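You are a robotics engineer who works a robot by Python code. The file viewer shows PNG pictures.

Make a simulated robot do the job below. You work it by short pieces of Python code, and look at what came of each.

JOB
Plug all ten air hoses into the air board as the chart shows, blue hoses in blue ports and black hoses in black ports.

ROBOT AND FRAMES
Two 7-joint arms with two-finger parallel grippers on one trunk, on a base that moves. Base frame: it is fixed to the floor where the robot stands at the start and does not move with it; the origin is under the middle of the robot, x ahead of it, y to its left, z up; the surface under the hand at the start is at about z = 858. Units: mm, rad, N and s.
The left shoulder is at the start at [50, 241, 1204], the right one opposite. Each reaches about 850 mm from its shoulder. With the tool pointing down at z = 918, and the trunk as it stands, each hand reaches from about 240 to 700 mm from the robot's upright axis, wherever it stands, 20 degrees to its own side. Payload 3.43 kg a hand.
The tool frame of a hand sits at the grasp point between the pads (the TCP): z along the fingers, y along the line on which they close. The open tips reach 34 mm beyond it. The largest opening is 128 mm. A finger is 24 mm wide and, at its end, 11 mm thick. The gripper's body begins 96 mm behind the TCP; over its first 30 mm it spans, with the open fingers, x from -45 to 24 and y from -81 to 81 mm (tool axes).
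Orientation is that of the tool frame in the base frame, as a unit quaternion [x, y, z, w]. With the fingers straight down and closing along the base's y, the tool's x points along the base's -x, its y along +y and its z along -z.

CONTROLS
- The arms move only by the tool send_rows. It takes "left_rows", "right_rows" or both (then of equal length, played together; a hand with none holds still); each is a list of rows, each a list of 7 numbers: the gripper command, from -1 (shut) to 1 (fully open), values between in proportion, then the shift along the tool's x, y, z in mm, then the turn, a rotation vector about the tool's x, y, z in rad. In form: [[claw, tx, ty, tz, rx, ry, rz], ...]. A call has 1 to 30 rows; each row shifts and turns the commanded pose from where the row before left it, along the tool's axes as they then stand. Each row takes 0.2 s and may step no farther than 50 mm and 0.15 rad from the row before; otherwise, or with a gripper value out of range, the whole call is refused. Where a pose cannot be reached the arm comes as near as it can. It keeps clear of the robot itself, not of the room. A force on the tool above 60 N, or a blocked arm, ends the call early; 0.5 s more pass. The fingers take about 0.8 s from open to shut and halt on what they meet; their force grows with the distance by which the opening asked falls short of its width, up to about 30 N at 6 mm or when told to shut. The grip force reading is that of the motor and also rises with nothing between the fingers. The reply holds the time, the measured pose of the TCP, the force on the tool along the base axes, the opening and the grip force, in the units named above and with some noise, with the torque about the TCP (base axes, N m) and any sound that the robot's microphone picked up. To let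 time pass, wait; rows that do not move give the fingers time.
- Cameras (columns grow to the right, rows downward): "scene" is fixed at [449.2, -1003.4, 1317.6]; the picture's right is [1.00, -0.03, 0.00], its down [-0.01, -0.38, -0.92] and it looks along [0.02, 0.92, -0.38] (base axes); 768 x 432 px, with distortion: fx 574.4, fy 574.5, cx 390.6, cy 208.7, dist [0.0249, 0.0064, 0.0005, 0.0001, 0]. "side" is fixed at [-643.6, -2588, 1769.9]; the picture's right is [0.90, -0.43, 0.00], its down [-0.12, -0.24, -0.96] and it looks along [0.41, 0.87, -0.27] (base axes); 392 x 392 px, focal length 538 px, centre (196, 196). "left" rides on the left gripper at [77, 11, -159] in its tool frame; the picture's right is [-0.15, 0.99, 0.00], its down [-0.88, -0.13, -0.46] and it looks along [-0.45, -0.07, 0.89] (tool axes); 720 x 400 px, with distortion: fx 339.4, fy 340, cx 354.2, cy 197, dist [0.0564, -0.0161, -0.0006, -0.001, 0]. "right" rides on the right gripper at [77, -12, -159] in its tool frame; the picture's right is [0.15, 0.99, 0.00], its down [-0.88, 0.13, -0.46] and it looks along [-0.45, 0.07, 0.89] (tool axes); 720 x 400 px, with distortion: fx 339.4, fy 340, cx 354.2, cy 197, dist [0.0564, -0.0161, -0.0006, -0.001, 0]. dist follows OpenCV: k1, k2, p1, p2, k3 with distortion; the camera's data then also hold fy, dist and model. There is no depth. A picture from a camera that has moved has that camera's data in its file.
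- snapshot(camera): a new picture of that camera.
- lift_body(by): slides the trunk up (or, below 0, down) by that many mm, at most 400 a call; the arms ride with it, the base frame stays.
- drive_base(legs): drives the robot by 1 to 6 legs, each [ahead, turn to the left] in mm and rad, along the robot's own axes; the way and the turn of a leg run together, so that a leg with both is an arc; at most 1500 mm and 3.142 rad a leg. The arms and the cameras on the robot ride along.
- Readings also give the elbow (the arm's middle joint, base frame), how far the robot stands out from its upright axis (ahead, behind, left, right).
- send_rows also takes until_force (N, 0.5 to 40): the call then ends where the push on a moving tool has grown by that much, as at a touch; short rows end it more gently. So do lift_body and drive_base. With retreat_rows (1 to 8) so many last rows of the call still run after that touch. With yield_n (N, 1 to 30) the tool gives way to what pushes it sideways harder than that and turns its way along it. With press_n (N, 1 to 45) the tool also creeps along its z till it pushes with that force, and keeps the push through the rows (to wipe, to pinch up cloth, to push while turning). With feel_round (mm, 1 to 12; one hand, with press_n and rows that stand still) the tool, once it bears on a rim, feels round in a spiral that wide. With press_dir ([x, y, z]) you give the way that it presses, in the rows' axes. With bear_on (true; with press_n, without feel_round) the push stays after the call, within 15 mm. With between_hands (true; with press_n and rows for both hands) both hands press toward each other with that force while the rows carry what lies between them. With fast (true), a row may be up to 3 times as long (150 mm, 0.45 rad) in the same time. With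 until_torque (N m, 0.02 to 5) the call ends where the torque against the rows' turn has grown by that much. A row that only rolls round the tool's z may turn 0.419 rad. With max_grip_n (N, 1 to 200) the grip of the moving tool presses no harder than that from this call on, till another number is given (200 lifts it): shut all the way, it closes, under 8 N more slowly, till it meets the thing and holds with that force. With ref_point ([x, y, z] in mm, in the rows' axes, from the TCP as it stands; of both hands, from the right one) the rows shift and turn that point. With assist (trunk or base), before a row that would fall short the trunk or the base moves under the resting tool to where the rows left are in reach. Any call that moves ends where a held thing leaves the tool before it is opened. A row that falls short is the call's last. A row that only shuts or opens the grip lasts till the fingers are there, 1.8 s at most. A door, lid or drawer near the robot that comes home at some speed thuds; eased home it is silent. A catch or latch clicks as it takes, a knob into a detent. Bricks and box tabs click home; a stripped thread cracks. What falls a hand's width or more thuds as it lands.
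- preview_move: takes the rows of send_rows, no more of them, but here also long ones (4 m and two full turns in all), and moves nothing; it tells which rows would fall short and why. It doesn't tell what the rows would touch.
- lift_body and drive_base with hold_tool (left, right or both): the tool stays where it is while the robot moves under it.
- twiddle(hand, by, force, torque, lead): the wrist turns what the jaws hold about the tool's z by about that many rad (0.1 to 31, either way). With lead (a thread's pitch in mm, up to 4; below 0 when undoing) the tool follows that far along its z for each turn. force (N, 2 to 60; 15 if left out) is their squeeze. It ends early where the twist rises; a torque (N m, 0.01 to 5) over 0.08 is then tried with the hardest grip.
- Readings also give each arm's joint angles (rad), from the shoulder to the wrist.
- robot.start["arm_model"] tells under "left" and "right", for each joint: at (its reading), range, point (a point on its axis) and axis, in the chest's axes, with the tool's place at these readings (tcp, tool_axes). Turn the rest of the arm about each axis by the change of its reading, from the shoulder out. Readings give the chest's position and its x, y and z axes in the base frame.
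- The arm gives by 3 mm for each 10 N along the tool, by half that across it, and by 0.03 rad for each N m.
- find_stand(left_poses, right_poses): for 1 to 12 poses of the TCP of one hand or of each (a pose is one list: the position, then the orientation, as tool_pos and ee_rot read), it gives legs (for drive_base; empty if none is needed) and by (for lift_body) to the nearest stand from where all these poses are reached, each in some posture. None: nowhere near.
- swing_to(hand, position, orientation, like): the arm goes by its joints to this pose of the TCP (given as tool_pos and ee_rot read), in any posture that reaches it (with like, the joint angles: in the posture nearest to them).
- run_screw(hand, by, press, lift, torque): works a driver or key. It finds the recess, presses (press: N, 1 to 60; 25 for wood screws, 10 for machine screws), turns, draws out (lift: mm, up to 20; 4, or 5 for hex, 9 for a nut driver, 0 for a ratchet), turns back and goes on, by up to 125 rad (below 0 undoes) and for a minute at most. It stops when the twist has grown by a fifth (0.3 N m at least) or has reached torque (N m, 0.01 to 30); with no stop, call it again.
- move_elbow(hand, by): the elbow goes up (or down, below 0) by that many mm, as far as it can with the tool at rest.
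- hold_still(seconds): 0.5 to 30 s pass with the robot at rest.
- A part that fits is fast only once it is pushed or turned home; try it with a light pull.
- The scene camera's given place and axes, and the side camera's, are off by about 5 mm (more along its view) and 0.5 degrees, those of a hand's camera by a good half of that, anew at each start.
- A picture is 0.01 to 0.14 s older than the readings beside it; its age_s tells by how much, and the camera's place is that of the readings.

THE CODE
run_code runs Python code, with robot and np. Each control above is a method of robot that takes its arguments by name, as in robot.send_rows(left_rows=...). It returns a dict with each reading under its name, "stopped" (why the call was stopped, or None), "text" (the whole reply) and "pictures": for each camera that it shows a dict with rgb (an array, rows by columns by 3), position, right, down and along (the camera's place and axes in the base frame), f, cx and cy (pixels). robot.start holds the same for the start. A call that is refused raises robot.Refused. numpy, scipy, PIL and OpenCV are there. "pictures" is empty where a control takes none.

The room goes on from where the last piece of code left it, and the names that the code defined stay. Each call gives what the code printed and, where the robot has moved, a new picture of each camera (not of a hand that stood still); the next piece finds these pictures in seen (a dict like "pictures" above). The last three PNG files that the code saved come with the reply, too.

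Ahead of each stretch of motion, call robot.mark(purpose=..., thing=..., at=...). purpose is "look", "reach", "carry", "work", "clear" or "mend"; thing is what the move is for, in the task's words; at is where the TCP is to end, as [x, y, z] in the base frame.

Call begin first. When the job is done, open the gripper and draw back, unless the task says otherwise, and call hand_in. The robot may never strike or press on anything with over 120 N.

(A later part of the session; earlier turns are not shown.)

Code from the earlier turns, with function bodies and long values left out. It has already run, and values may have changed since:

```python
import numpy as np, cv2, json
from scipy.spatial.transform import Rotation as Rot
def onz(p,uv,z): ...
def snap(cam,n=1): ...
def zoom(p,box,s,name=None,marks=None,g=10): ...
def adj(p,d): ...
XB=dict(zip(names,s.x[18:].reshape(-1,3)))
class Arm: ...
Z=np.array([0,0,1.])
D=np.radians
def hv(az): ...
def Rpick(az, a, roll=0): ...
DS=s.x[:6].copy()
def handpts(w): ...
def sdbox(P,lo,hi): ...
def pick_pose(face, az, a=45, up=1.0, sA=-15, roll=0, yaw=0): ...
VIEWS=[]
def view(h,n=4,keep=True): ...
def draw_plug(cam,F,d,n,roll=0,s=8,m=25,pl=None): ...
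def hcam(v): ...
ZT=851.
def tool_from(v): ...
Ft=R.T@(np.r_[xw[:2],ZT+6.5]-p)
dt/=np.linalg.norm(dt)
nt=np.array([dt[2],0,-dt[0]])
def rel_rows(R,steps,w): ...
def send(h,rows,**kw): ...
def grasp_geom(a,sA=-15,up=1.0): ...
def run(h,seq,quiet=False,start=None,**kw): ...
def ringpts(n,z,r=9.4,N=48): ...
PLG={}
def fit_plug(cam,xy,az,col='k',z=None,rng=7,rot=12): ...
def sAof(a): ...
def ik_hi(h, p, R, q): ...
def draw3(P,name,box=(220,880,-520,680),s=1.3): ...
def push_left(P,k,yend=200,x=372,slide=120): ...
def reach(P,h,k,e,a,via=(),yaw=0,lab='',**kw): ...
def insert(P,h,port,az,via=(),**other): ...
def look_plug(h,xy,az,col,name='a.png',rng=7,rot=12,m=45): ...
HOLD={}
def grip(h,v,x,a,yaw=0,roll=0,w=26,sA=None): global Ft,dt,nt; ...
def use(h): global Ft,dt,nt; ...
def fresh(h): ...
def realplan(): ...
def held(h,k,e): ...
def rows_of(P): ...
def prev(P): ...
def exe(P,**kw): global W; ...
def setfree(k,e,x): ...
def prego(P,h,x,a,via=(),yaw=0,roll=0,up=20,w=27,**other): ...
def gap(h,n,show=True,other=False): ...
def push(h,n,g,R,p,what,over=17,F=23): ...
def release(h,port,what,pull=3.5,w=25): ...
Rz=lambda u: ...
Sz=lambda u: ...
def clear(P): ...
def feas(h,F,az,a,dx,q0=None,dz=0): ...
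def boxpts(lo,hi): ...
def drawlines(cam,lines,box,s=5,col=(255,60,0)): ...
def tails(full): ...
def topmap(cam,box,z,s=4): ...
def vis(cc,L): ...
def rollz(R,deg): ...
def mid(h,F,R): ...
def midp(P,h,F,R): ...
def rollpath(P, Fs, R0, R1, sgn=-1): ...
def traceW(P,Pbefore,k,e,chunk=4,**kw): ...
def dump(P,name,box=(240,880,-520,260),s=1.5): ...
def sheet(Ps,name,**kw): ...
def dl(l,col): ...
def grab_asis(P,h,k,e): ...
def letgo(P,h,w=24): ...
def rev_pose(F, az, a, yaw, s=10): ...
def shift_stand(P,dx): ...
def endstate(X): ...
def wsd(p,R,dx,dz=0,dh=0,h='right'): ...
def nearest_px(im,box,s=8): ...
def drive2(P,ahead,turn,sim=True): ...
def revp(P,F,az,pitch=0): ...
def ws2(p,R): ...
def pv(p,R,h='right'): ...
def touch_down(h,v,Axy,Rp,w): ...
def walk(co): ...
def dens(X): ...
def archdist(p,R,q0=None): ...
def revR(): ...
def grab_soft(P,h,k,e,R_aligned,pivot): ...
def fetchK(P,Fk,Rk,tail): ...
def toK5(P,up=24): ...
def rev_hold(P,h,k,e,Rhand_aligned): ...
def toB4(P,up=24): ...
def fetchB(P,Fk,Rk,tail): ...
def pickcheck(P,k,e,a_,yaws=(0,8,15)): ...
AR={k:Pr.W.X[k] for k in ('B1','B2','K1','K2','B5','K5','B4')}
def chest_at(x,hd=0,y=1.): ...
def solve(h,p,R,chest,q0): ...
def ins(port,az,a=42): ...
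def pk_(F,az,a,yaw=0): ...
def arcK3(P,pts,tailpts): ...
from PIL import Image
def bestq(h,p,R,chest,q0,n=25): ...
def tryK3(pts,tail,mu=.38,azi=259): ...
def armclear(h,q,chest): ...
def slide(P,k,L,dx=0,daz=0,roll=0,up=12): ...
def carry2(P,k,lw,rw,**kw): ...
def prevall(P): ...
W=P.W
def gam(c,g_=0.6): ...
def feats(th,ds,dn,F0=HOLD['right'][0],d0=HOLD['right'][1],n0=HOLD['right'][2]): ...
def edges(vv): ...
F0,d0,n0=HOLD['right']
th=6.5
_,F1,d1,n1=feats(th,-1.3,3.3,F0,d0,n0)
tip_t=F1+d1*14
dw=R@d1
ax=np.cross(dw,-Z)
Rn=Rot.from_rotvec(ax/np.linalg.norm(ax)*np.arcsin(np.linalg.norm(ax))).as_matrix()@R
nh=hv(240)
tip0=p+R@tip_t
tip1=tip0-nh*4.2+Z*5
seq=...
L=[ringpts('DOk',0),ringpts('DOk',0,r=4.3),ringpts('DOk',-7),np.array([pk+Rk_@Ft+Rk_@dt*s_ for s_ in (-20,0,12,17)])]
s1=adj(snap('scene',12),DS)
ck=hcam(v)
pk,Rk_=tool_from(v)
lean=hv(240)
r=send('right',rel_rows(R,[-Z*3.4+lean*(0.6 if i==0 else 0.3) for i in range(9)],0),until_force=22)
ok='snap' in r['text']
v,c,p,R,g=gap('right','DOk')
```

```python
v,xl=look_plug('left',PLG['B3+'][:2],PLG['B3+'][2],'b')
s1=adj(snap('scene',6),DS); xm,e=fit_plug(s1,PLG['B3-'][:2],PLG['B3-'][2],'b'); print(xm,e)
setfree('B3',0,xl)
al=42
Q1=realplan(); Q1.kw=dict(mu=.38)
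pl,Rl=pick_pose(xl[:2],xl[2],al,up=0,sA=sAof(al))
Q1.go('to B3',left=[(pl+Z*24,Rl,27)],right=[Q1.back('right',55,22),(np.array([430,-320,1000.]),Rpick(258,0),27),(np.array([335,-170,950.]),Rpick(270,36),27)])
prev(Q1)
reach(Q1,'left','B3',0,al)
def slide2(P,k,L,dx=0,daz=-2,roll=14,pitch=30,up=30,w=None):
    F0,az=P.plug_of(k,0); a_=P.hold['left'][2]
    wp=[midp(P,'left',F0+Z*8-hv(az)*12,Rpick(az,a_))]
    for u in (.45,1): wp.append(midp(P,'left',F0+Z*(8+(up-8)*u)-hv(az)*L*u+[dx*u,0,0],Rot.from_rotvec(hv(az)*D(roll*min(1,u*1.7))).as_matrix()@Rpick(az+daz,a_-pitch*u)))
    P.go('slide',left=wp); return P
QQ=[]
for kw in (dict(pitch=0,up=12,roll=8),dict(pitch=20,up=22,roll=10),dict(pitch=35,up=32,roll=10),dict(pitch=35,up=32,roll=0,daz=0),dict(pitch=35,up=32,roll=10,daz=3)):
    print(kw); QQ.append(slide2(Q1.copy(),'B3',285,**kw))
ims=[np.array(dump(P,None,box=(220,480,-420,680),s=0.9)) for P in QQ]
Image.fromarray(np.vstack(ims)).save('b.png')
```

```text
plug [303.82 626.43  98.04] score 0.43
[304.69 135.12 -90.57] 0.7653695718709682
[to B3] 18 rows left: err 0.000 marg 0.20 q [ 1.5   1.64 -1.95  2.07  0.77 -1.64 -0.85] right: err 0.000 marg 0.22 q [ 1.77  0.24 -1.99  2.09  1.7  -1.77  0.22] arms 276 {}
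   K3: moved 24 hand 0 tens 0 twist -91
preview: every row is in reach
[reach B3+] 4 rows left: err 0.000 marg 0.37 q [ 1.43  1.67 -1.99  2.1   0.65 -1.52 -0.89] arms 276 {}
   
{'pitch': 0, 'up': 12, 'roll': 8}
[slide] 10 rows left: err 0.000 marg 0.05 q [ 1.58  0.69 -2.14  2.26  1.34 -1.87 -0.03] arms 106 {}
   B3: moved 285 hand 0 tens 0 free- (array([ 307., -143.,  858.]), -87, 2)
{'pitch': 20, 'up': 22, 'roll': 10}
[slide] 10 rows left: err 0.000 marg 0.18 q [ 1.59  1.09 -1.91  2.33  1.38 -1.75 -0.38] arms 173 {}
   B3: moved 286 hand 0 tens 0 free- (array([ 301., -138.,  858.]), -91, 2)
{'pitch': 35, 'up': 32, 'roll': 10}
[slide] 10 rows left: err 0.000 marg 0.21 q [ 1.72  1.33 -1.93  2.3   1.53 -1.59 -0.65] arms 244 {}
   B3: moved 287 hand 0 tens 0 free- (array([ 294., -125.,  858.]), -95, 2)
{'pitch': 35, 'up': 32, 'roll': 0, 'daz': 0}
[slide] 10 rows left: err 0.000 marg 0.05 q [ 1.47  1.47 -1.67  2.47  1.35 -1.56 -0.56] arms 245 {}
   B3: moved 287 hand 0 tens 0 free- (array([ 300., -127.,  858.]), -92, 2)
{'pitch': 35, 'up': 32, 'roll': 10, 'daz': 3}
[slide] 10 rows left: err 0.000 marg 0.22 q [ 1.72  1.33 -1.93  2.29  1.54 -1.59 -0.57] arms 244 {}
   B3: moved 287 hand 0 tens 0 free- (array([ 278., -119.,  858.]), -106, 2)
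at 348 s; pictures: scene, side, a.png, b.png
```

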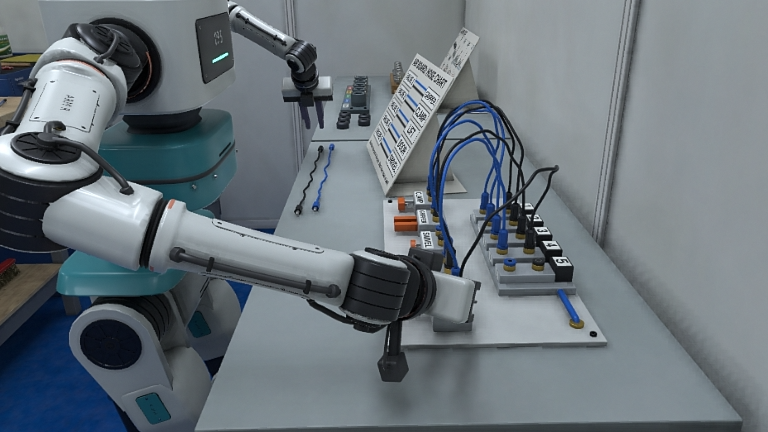

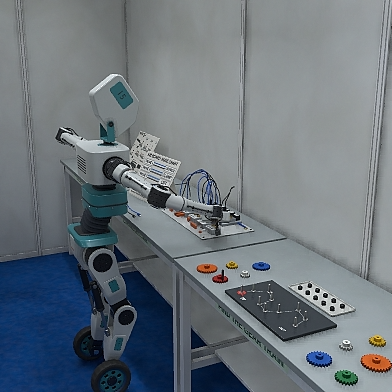

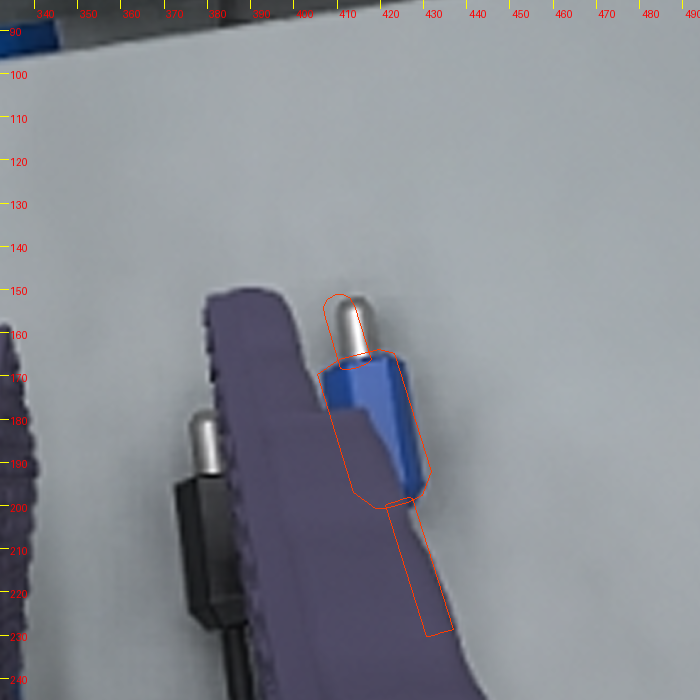

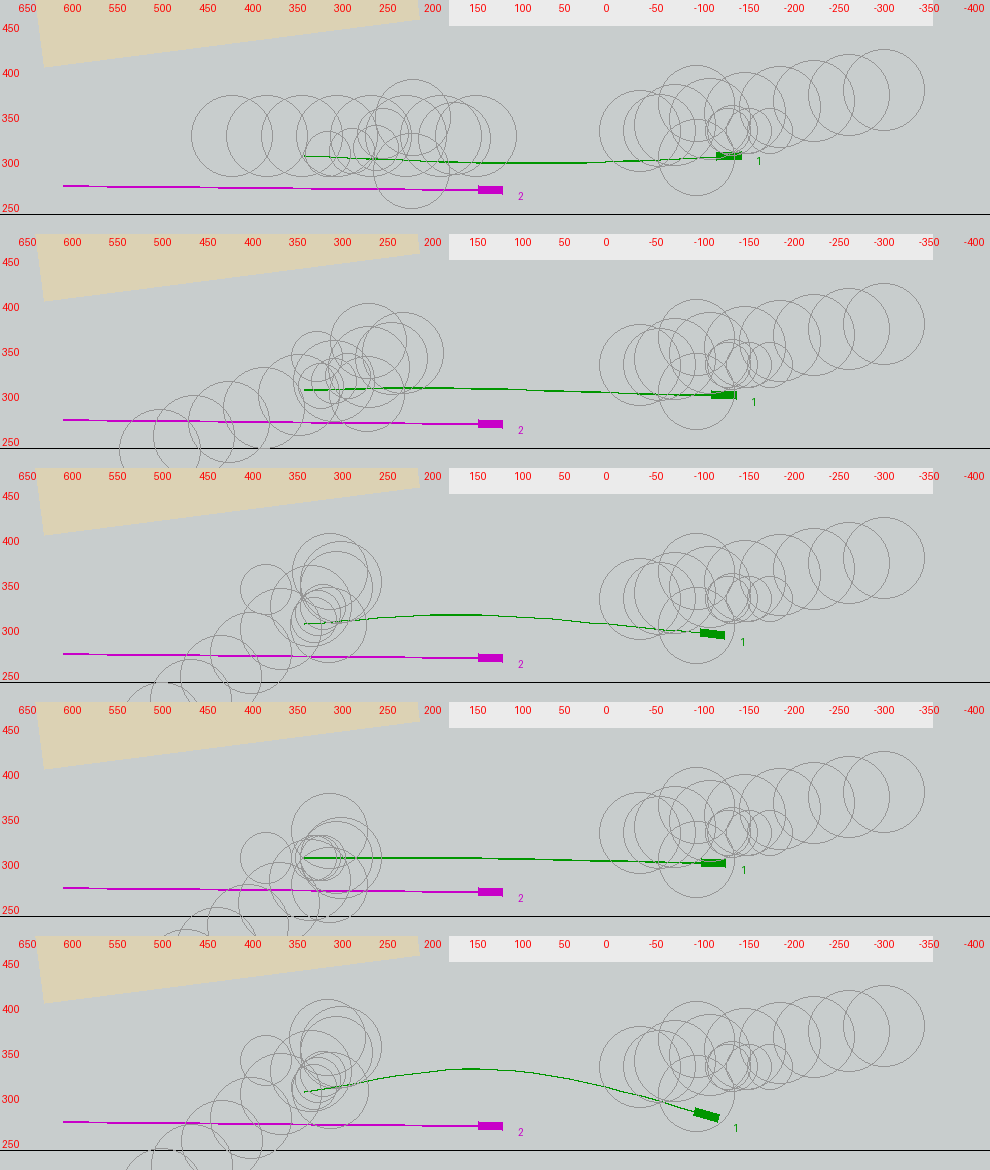

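```python
xl=np.array([305.,626.4,90.]); setfree('B3',0,xl); al=42
P=realplan(); P.kw=dict(mu=.38)
pl,Rl=pick_pose(xl[:2],xl[2],al,up=0,sA=sAof(al))
P.go('to B3',left=[(pl+Z*24+[1,0,0],Rl,23)],right=[P.back('right',55,22),(np.array([430,-320,995.]),Rpick(258,0),27),(np.array([322,-140,940.]),Rpick(270,38),27)])
robot.mark(purpose='reach',thing='blue hose for VALVE 5 and SWIVEL',at=pl.tolist())
r=exe(P)
v,xl=look_plug('left',xl[:2],xl[2],'b')
xk,e=fit_plug(hcam(v),PLG['K4+'][:2],PLG['K4+'][2],'k'); print('K4+',xk,e)
```

```text
[to B3] 18 rows left: err 0.000 marg 0.20 q [ 1.48  1.71 -1.95  2.14  0.68 -1.57 -0.95] right: err 0.000 marg 0.22 q [ 1.74  0.1  -1.99  2.02  1.75 -1.77  0.29] arms 245 {}
   K3: moved 24 hand 0 tens 0 twist -91
preview: every row is in reach
  >> ['stops so far: 1']
right t 352.0 pos [ 324.8 -139.   942.3] F [0.9, 0.2, -0.1] T [0.02, -0.01, 0.04] open 26.5 grip 0.1 q [1.702, 0.126, -1.957, 2.016, 1.717, -1.817, 0.304] stopped None
   off target [2.8 1.  2.3] [ 0.13 -0.8  -0.58]
left t 352.0 pos [306.  592.9 906. ] F [0.5, -0.8, -0.1] T [0.03, 0.02, 0.02] open 23.7 grip 0.1 q [0.92, 1.698, -1.449, 2.143, 0.716, -1.513, -0.888] stopped None
   off target [ 0.   -0.81 -1.49] [-0.34 -0.13  0.12]
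chest [28.6, -3.5, 1210.7]
plug [305.11 625.61  89.89] score 0.9
K4+ [280.83 600.7   87.59] 0.1740490659845177
at 352 s; pictures: scene, right, left, side, a.png
```

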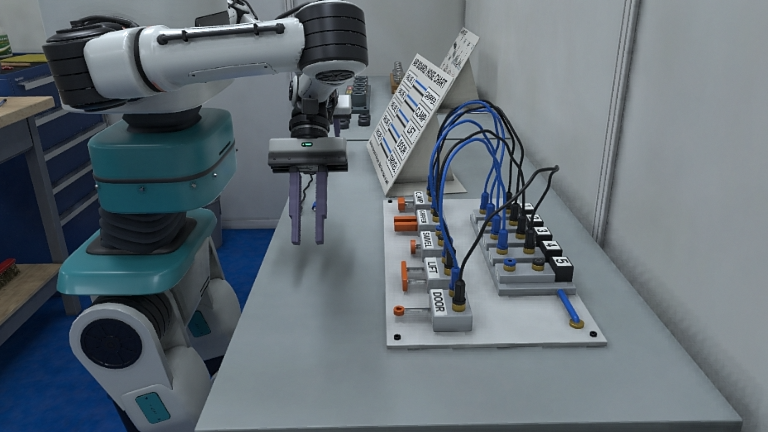

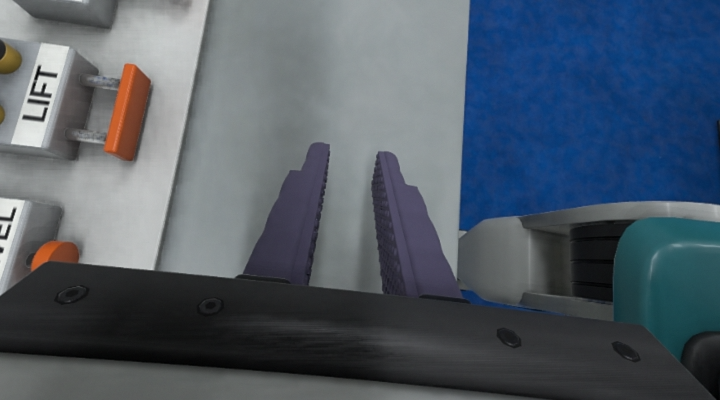

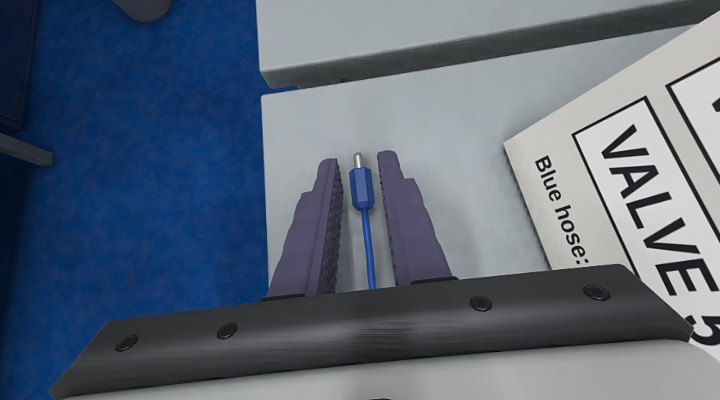

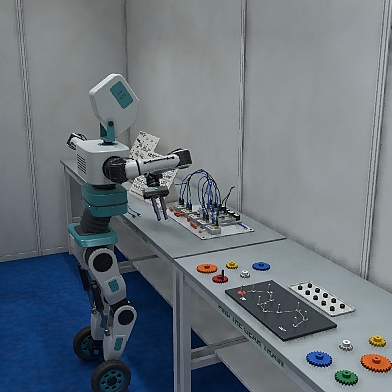

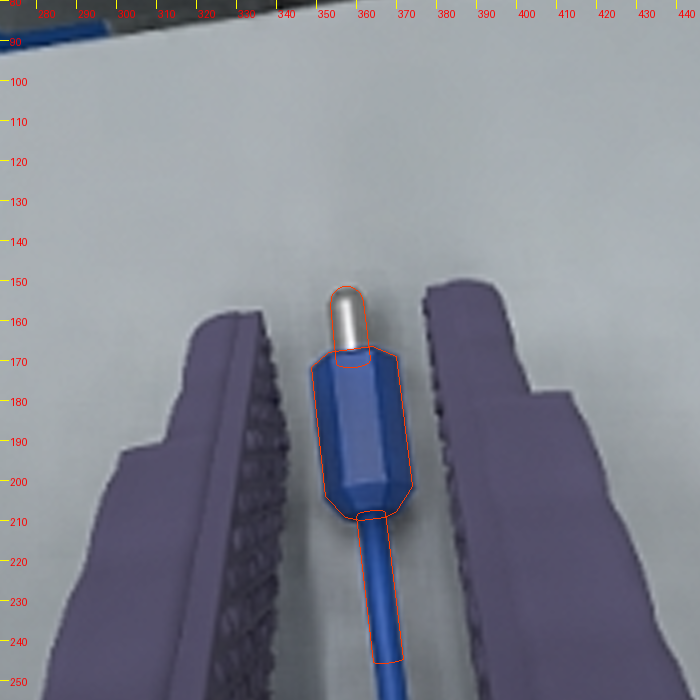

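```python
vo=[vv for vv in VIEWS if vv['h']=='left' and vv['t']==347.9][-1]
print('K4+ stem',onz(hcam(vo),(379.3,184),857.5),' B3+ stem',onz(hcam(vo),(413.3,157),857.5))
setfree('B3',0,xl)
vg=grip('left',v,xl+[0.6,0,0],al,w=20.5); held('left','B3',0)
```

```text
K4+ stem [[273.69 616.4  857.5 ]]  B3+ stem [[304.2  635.12 857.5 ]]
  >> ['stops so far: 1', "stopped in row 8 (left hand): the force on the tool changed by as much as was asked; the commanded pose now lies on the row's line, as far along as the tool got"]
left t 354.1 pos [305.4 592.  884.1] F [0.8, 0.7, 0.4] T [0.0, 0.02, 0.04] open 20.7 grip 0.3 q [0.88, 1.655, -1.48, 2.11, 0.667, -1.491, -0.833] stopped stopped in row 8 (left hand): the force on the tool changed by as much as was asked; the commanded pose now lies on the row's line, as far along as the tool got
corner [305.29 605.43 850.8 ]
  >> ['stops so far: 1']
left t 354.6 pos [305.4 592.1 884.1] F [-0.8, 0.5, 0.2] T [-0.02, 0.0, -0.01] open 14.8 grip 30.1 q [0.88, 1.655, -1.48, 2.11, 0.667, -1.491, -0.833] stopped None
sA -20.0 Ft [ 7.25  0.   42.04] dt [0.74 0.   0.67]
at 355 s; pictures: scene, left, side, b.png
```

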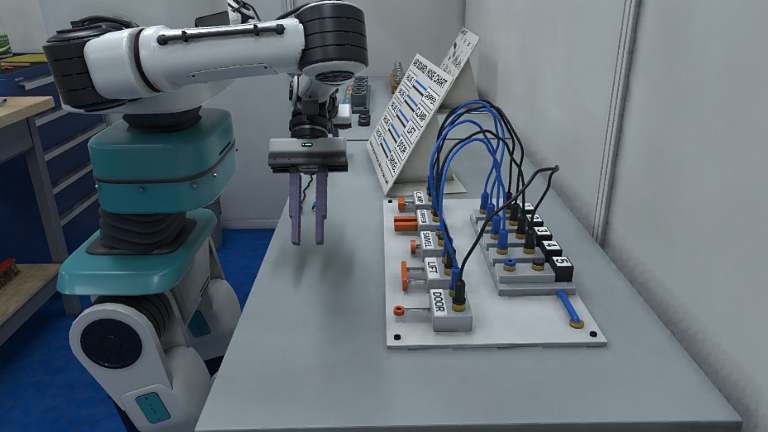

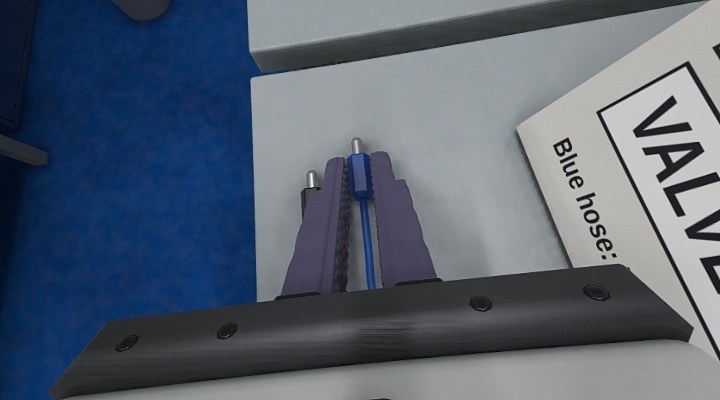

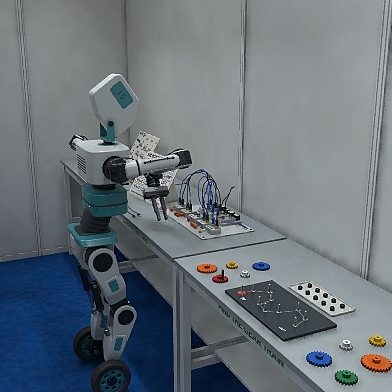

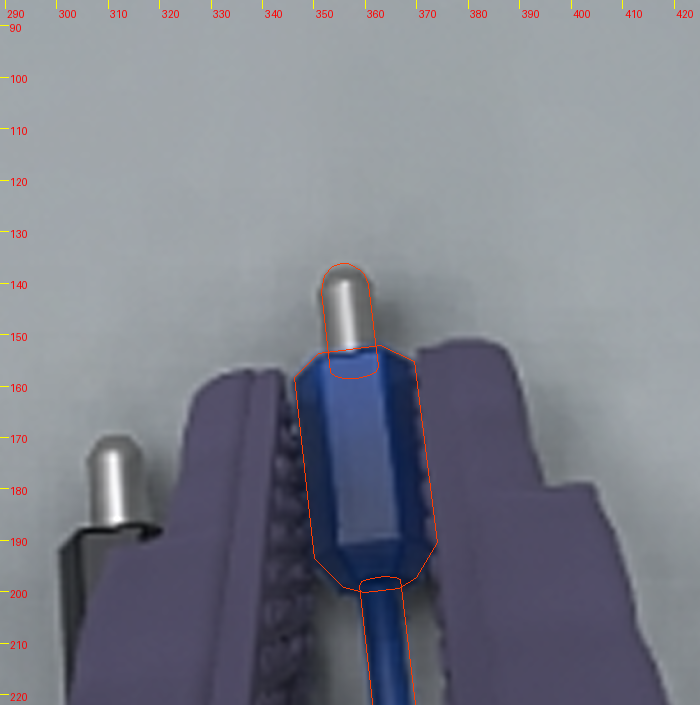

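```python
def Rtilt(az,a_,pitch,roll=0):
    d=hv(az)*np.cos(D(pitch))-Z*np.sin(D(pitch)); return Rot.from_rotvec(d*D(roll)).as_matrix()@Rpick(az,a_-pitch)
def slide3(P,k,L,dx=0,daz=-2,roll=12,pitch=22,up=24,sim=True):
    a_=P.hold['left'][2]; F0=P.H['left'][0]+P.H['left'][1]@P.hold['left'][3]; az=90
    wp=[midp(P,'left',F0+Z*9-hv(az)*8,Rpick(az,a_))]
    for u in (.45,1): wp.append(midp(P,'left',F0+Z*(9+(up-9)*u)-hv(az)*L*u+[dx*u,0,0],Rtilt(az+daz,a_,pitch*u,roll*min(1,u*1.8))))
    P.go('slide',left=wp,sim=sim); return P
Pb=realplan(); Pb.kw=dict(mu=.38); QQ=[]
for kw in (dict(daz=0),dict(daz=-2),dict(daz=-4),dict(daz=-2,roll=6)):
    print(kw); QQ.append(slide3(Pb.copy(),'B3',280,**kw))
Q3=QQ[1].copy(); reach(Q3,'right','B3',1,42)
Q4=Q3.copy(); a_l=Q4.hold['left'][2]
def carry3(P,k,lw,rw,**kw):
    P.go('carry',left=lw,right=rw,blend=50,**kw); s_=P.seqs[-1]
    print('   tails',[round(np.linalg.norm((pl+Rl@(P.hold['left'][3]-27.5*grasp_geom(P.hold['left'][2])[1]))-(pr+Rr@(P.hold['right'][3]-27.5*grasp_geom(P.hold['right'][2])[1])))) for (pl,Rl,_),(pr,Rr,_) in zip(s_['left'],s_['right'])])
    return P
Fr,azr=Q4.plug_of('B3',1)
carry3(Q4,'B3',[midp(Q4,'left',(370,270,915),Rtilt(98,a_l,40,6)),Q4.tilt('left',(430,130,985),112,72),Q4.up('left',(490,0,1020),148),Q4.up('left',(520,-50,1000),168)],
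   [Q4.tilt('right',Fr+[5,4,35],azr,8),Q4.tilt('right',(380,-150,985),268,55),Q4.up('right',(480,-200,1120),262),Q4.up('right',(610,-270,1140),262),Q4.up('right',(690,-310,1040),260),Q4.up('right',(665,-230,950),265),Q4.up('right',XB['V5b']+Z*24,267)])
sheet([Q3,Q4],'a.png')
```

```text
{'daz': 0}
[slide] 10 rows left: err 0.000 marg 0.16 q [ 1.51  1.13 -1.81  2.33  1.37 -1.77 -0.46] arms 147 {}
   B3: moved 281 hand 0 tens 0 free- (array([ 303., -133.,  858.]), -90, 2)
{'daz': -2}
[slide] 10 rows left: err 0.000 marg 0.16 q [ 1.5   1.13 -1.8   2.34  1.36 -1.78 -0.49] arms 145 {}
   B3: moved 281 hand 0 tens 0 free- (array([ 310., -133.,  858.]), -86, 2)
{'daz': -4}
[slide] 10 rows left: err 0.000 marg 0.16 q [ 1.5   1.13 -1.81  2.35  1.34 -1.78 -0.51] arms 143 {}
   B3: moved 281 hand 0 tens 0 free- (array([ 317., -131.,  858.]), -82, 2)
{'daz': -2, 'roll': 6}
[slide] 10 rows left: err 0.000 marg 0.10 q [ 1.45  1.18 -1.76  2.42  1.27 -1.77 -0.4 ] arms 146 {}
   B3: moved 281 hand 0 tens 0 free- (array([ 310., -133.,  858.]), -86, 2)
[reach B3-] 5 rows right: err 0.000 marg 0.21 q [ 1.56 -0.1  -2.06  1.84  1.65 -1.8   0.31] arms 109 {}
   B3: moved 0 hand 0 tens 0 free- (array([ 310., -133.,  858.]), -86, 2)
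[carry] 25 rows left: err 0.000 marg 0.15 q [ 1.78  0.19 -1.8   2.06  0.82 -1.44  1.81] right: err 0.059 marg 0.03 q [ 1.39  0.3  -1.09  0.06  1.95 -1.65 -1.81] arms 115 {}
   B3: moved 506 hand 0 tens 3 twist -6
   tails [423, 414, 404, 393, 381, 368, 355, 342, 332, 328, 327, 328, 334, 342, 351, 360, 367, 364, 361, 348, 308, 269, 239, 220, 213]
at 355 s; pictures: a.png
```

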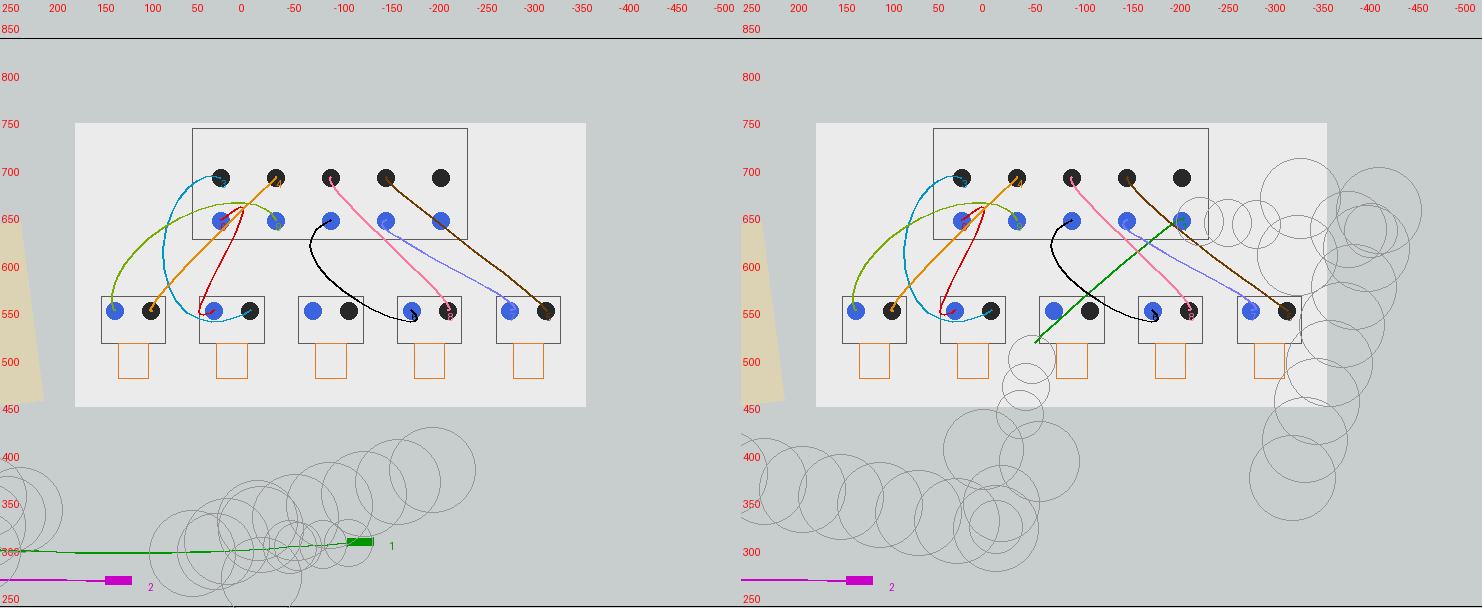

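```python
P=slide3(Pb.copy(),'B3',280,daz=-2)
robot.mark(purpose='carry',thing='blue hose: slide its other end to the right hand',at=P.H['left'][0].tolist())
r=exe(P)
F,az=P.plug_of('B3',1)
v,x=look_plug('right',F[:2],az,'b',rng=16,rot=20)
```

```text
[slide] 10 rows left: err 0.000 marg 0.16 q [ 1.5   1.13 -1.8   2.34  1.36 -1.78 -0.49] arms 145 {}
   B3: moved 281 hand 0 tens 0 free- (array([ 310., -133.,  858.]), -86, 2)
preview: every row is in reach
  >> ['stops so far: 1']
left t 357.1 pos [309.8 325.9 919.4] F [0.1, -0.5, 0.1] T [0.0, 0.03, -0.01] open 14.8 grip 29.9 q [1.14, 1.145, -1.365, 2.353, 1.311, -1.953, -0.536] stopped None
   off target [-0.13  2.09  2.01] [-0.09 -0.08 -0.36]
chest [29.5, -2.6, 1202.4]
plug [ 296.68 -133.16  274.11] score 0.34
at 357 s; pictures: scene, left, side, a.png
```

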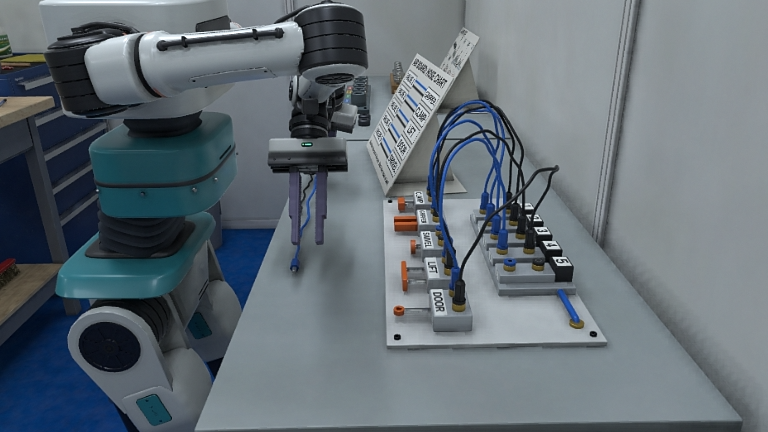

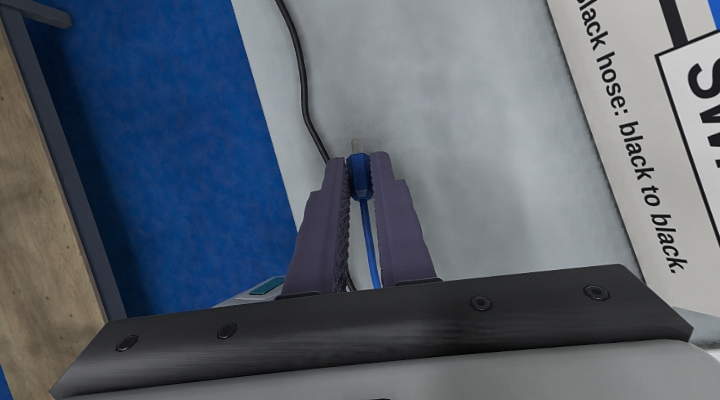

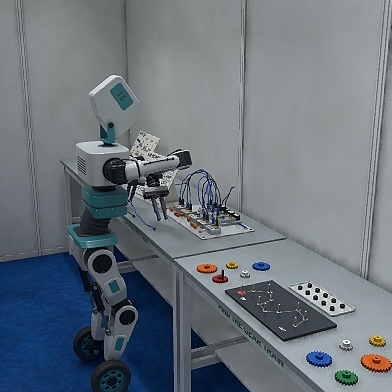

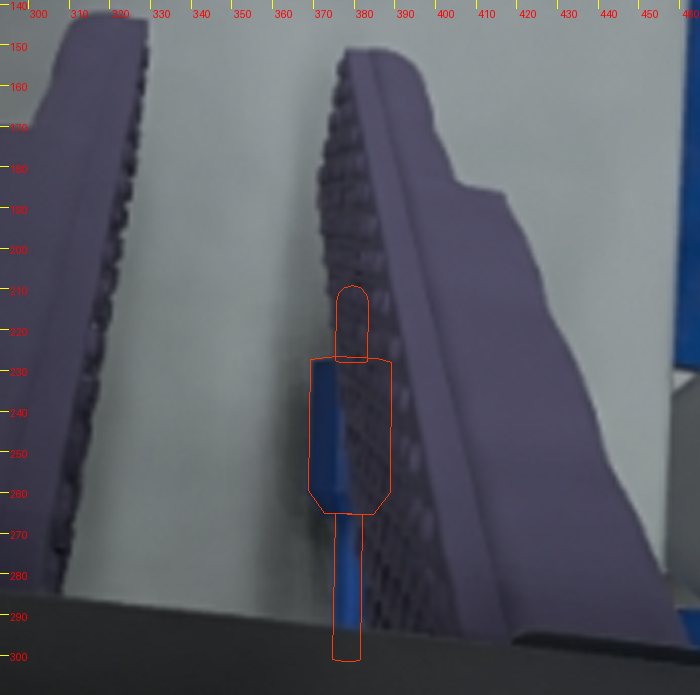

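```python
s1=adj(snap('scene',10),DS); xs,e=fit_plug(s1,x[:2],x[2],'b',rng=8,rot=15); print(xs,e)
draw_plug(s1,np.r_[x[:2],ZT+6.5],hv(x[2]),Z,m=22).save('a.png')
zoom(s1,(260,160,350,290),7).save('b.png')
```

```text
[ 296.62 -136.79  273.59] 0.6206211447421284
at 357 s; pictures: a.png, b.png
```

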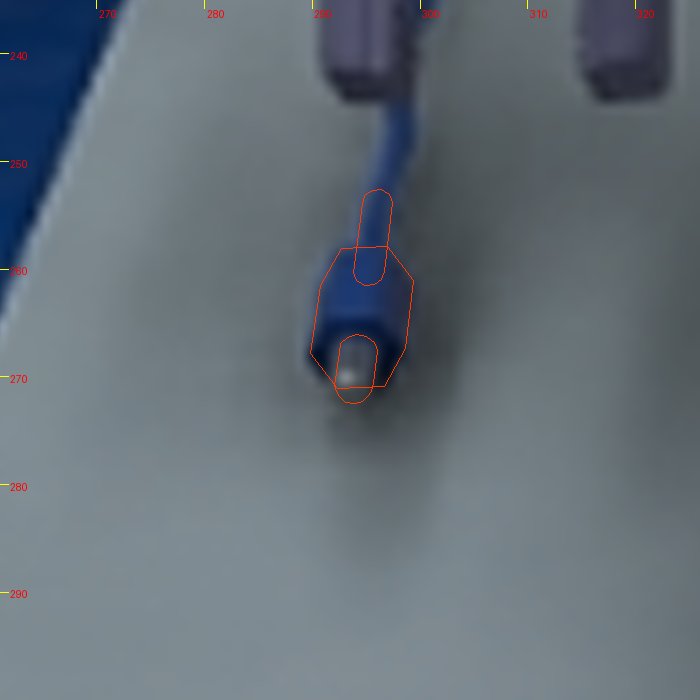

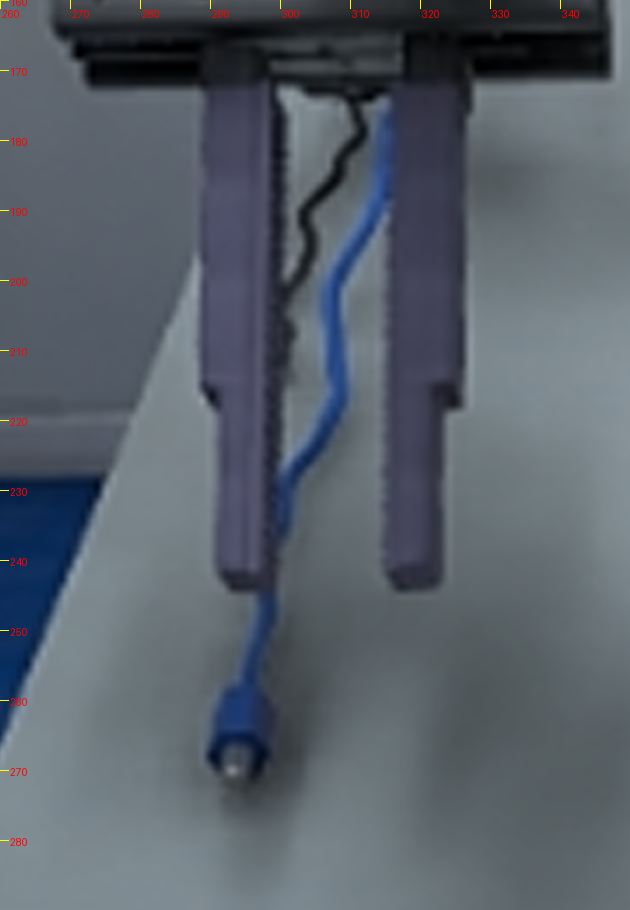

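```python
x=np.array([296.7,-133.5,273.]); setfree('B3',1,x); a=42
P=realplan(); P.kw=dict(mu=.38); pp=prego(P,'right',x,a,yaw=-3,up=22)
robot.mark(purpose='reach',thing='other end of the blue hose, for VALVE 5',at=pp.tolist())
r=exe(P)
v,x=look_plug('right',x[:2],x[2],'b')
```

```text
[pre] 5 rows right: err 0.000 marg 0.21 q [ 1.66 -0.11 -2.04  1.89  1.79 -1.77  0.38] arms 108 {}
   B3: moved 3 hand 0 tens 0 free- (array([ 296., -132.,  858.]), -90, 2)
preview: every row is in reach
  >> ['stops so far: 1']
right t 358.5 pos [ 296.6 -100.4  907.1] F [-0.1, 0.2, 0.2] T [-0.01, 0.0, 0.03] open 26.5 grip 0.0 q [1.688, -0.127, -2.065, 1.88, 1.808, -1.737, 0.37] stopped None
   off target [0.91 0.44 1.61] [-0.1  -0.21 -0.09]
chest [29.9, -3.7, 1205.0]
plug [ 296.61 -131.77  273.34] score 0.83
at 358 s; pictures: scene, right, side, a.png
```

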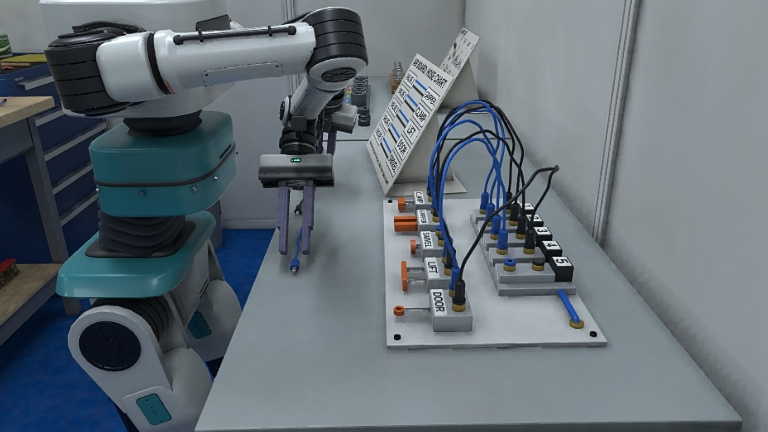

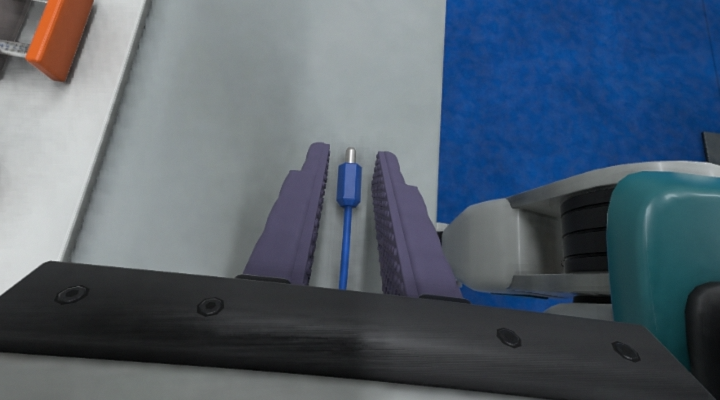

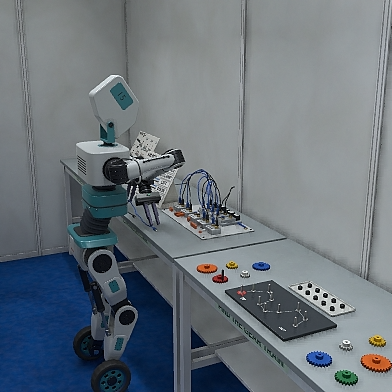

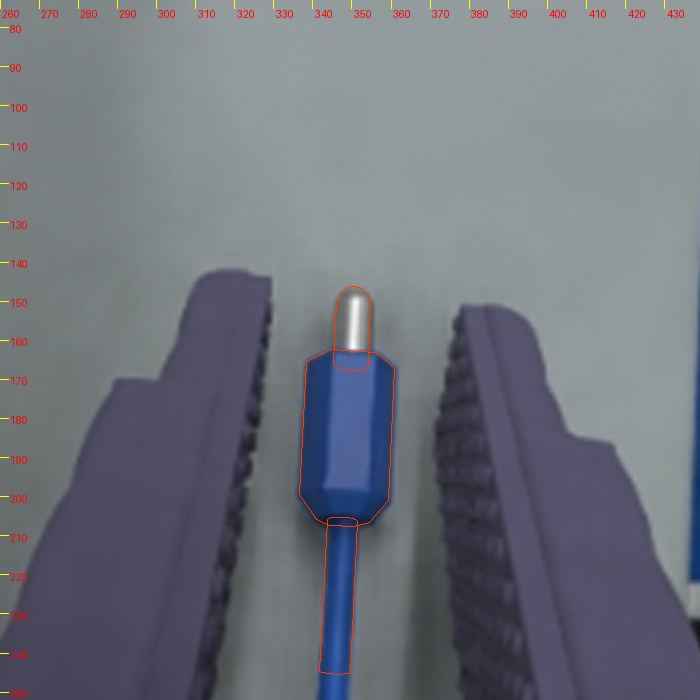

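```python
setfree('B3',1,x)
vg=grip('right',v,x,a,yaw=-2,w=26); held('right','B3',1)
print(edges(vg),feats(0,0,0,*HOLD['right'])[0])
s1=adj(snap('scene',10),DS); p,R=tool_from(vg); draw_plug(s1,p+R@Ft,R@dt,R@nt,m=14).save('a.png')
```

```text
>> ['stops so far: 1', "stopped in row 8 (right hand): the force on the tool changed by as much as was asked; the commanded pose now lies on the row's line, as far along as the tool got"]
right t 360.7 pos [294.4 -98.1 883.6] F [0.3, 0.3, 0.5] T [0.0, 0.01, -0.05] open 26.5 grip 0.2 q [1.662, -0.164, -2.114, 1.855, 1.778, -1.693, 0.356] stopped stopped in row 8 (right hand): the force on the tool changed by as much as was asked; the commanded pose now lies on the row's line, as far along as the tool got
corner [ 293.   -111.34  850.21]
  >> ['stops so far: 1']
right t 361.4 pos [294.5 -98.1 883.6] F [0.4, -0.7, 0.3] T [0.0, 0.01, -0.02] open 14.4 grip 29.5 q [1.662, -0.164, -2.114, 1.855, 1.778, -1.693, 0.358] stopped None
sA -21.3 Ft [ 8.25  0.   42.84] dt [0.74 0.   0.67]
[124.2 143.3 182.2 190.8] [126.03 143.25 181.21 189.21]
at 361 s; pictures: scene, right, side, b.png, a.png
```

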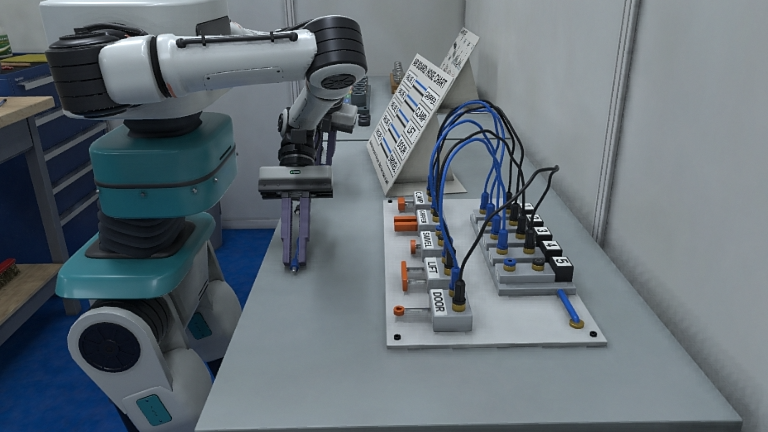

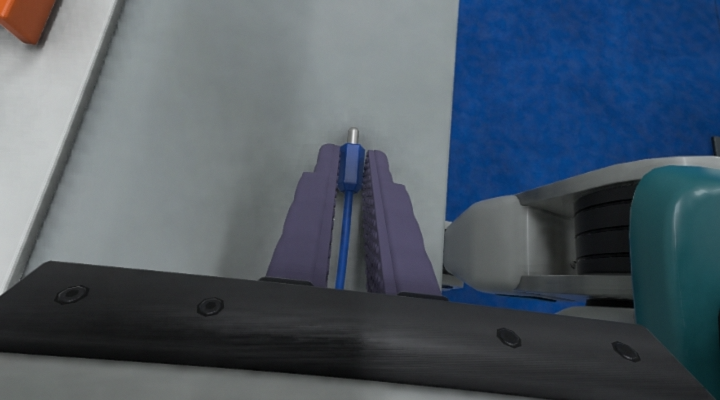

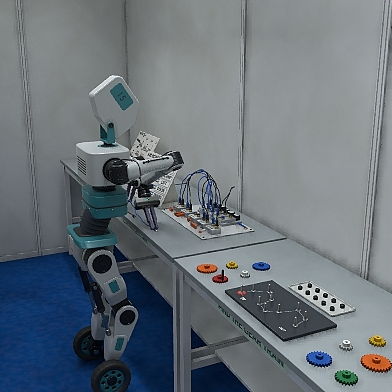

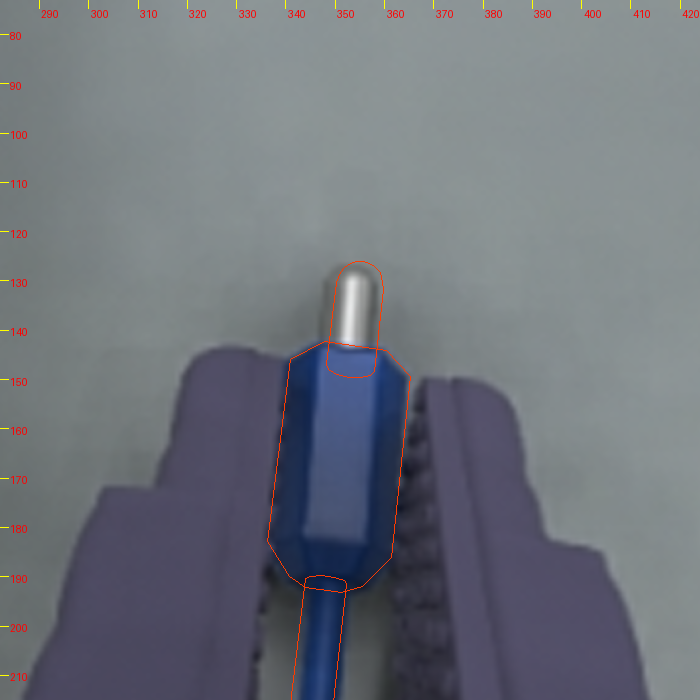

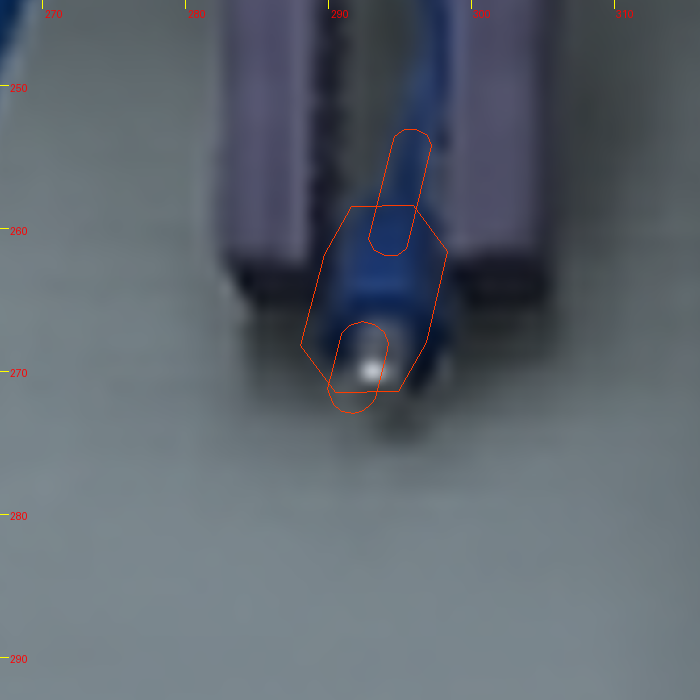

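```python
AR['K3']=np.array([(693,-146,930),(699,-146,967),(708,-167,1020),(702,-216,1062),(680,-235,1070),(635,-283,1052),(584,-322,1022),(558,-318,965),(553,-315,930)],float)
def archtrack(P,h,ks=('K3','B4','K5','B5')):
    out=[]
    for p,R,w in P.seqs[-1][h]:
        o={}
        for k in ks:
            Q=(dens(AR[k])-p)@R; F_,d_=P.hold[h][3],grasp_geom(P.hold[h][2])[1] if h in P.hold else None
            s_=np.clip((Q-F_)@d_,-27,14); plug=np.linalg.norm(Q-F_-s_[:,None]*d_,axis=1).min()-8
            o[k]=(round(plug),round(sdbox(Q,(-12,-22,-96),(12,22,34)).min()),round(min(sdbox(Q,(-26,-64,-160),(24,64,-96)).min(),sdbox(Q,(-45,-35,-160),(24,35,-96)).min())))
        out.append(((p+R@F_).round().astype(int).tolist(),{k:v_ for k,v_ in o.items() if min(v_)<30}))
    for o in out: print('   ',o)
Pb=realplan(); Pb.kw=dict(mu=.38)
Q4=Pb.copy(); a_l=Q4.hold['left'][2]; Fr=Q4.H['right'][0]+Q4.H['right'][1]@Q4.hold['right'][3]
LW=lambda Q:[midp(Q,'left',(368,270,915),Rtilt(98,a_l,42,8)),Q.tilt('left',(425,130,985),112,74),Q.up('left',(485,0,1020),148),Q.up('left',(520,-50,1000),168)]
RW=lambda Q:[Q.tilt('right',Fr+[7,4,35],271,8),Q.tilt('right',(375,-150,985),268,55),Q.up('right',(480,-205,1115),258),Q.up('right',(605,-280,1135),250),Q.up('right',(678,-312,1050),247),Q.up('right',(672,-262,965),255),Q.up('right',(652,-212,938),265),Q.up('right',XB['V5b']+Z*24,266)]
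carry3(Q4,'B3',LW(Q4),RW(Q4)); prevall(Q4); archtrack(Q4,'right')
draw3(Q4,'a.png',box=(240,880,-520,260),s=1.3)
```

```text
[carry] 25 rows left: err 0.000 marg 0.12 q [ 1.76  0.2  -1.76  2.07  0.83 -1.47  1.77] right: err 0.000 marg 0.22 q [ 1.51  0.64 -1.81  0.75  2.61 -1.3  -1.63] arms 118 {}
   B3: moved 509 hand 0 tens 6 twist -6
   tails [425, 417, 406, 395, 383, 371, 358, 345, 336, 332, 332, 333, 337, 346, 355, 366, 374, 371, 366, 347, 312, 275, 240, 220, 213]
preview all: every row is in reach
    ([295, -132, 862], {})
    ([299, -131, 877], {})
    ([306, -131, 896], {})
    ([318, -135, 911], {})
    ([330, -138, 925], {})
    ([342, -142, 940], {})
    ([354, -145, 956], {})
    ([366, -148, 972], {})
    ([381, -154, 992], {})
    ([401, -163, 1016], {})
    ([423, -175, 1043], {})
    ([445, -186, 1070], {})
    ([469, -199, 1098], {})
    ([500, -217, 1117], {})
    ([536, -238, 1124], {})
    ([571, -260, 1129], {'B4': (23, 50, 176)})
    ([607, -280, 1124], {})
    ([636, -293, 1099], {'K3': (26, 53, 171)})
    ([661, -303, 1068], {'K3': (25, 28, 144)})
    ([675, -299, 1031], {'K3': (32, 18, 109)})
    ([674, -279, 995], {'K3': (37, 18, 71)})
    ([667, -253, 964], {'K3': (63, 15, 36)})
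    ([657, -226, 944], {'K3': (78, 8, 8)})
    ([650, -210, 931], {'K3': (69, 7, -6), 'B4': (56, 57, 19)})
    ([648, -204, 926], {'K3': (66, 10, -13), 'B4': (50, 52, 17)})
at 361 s; pictures: scene, side, a.png
```

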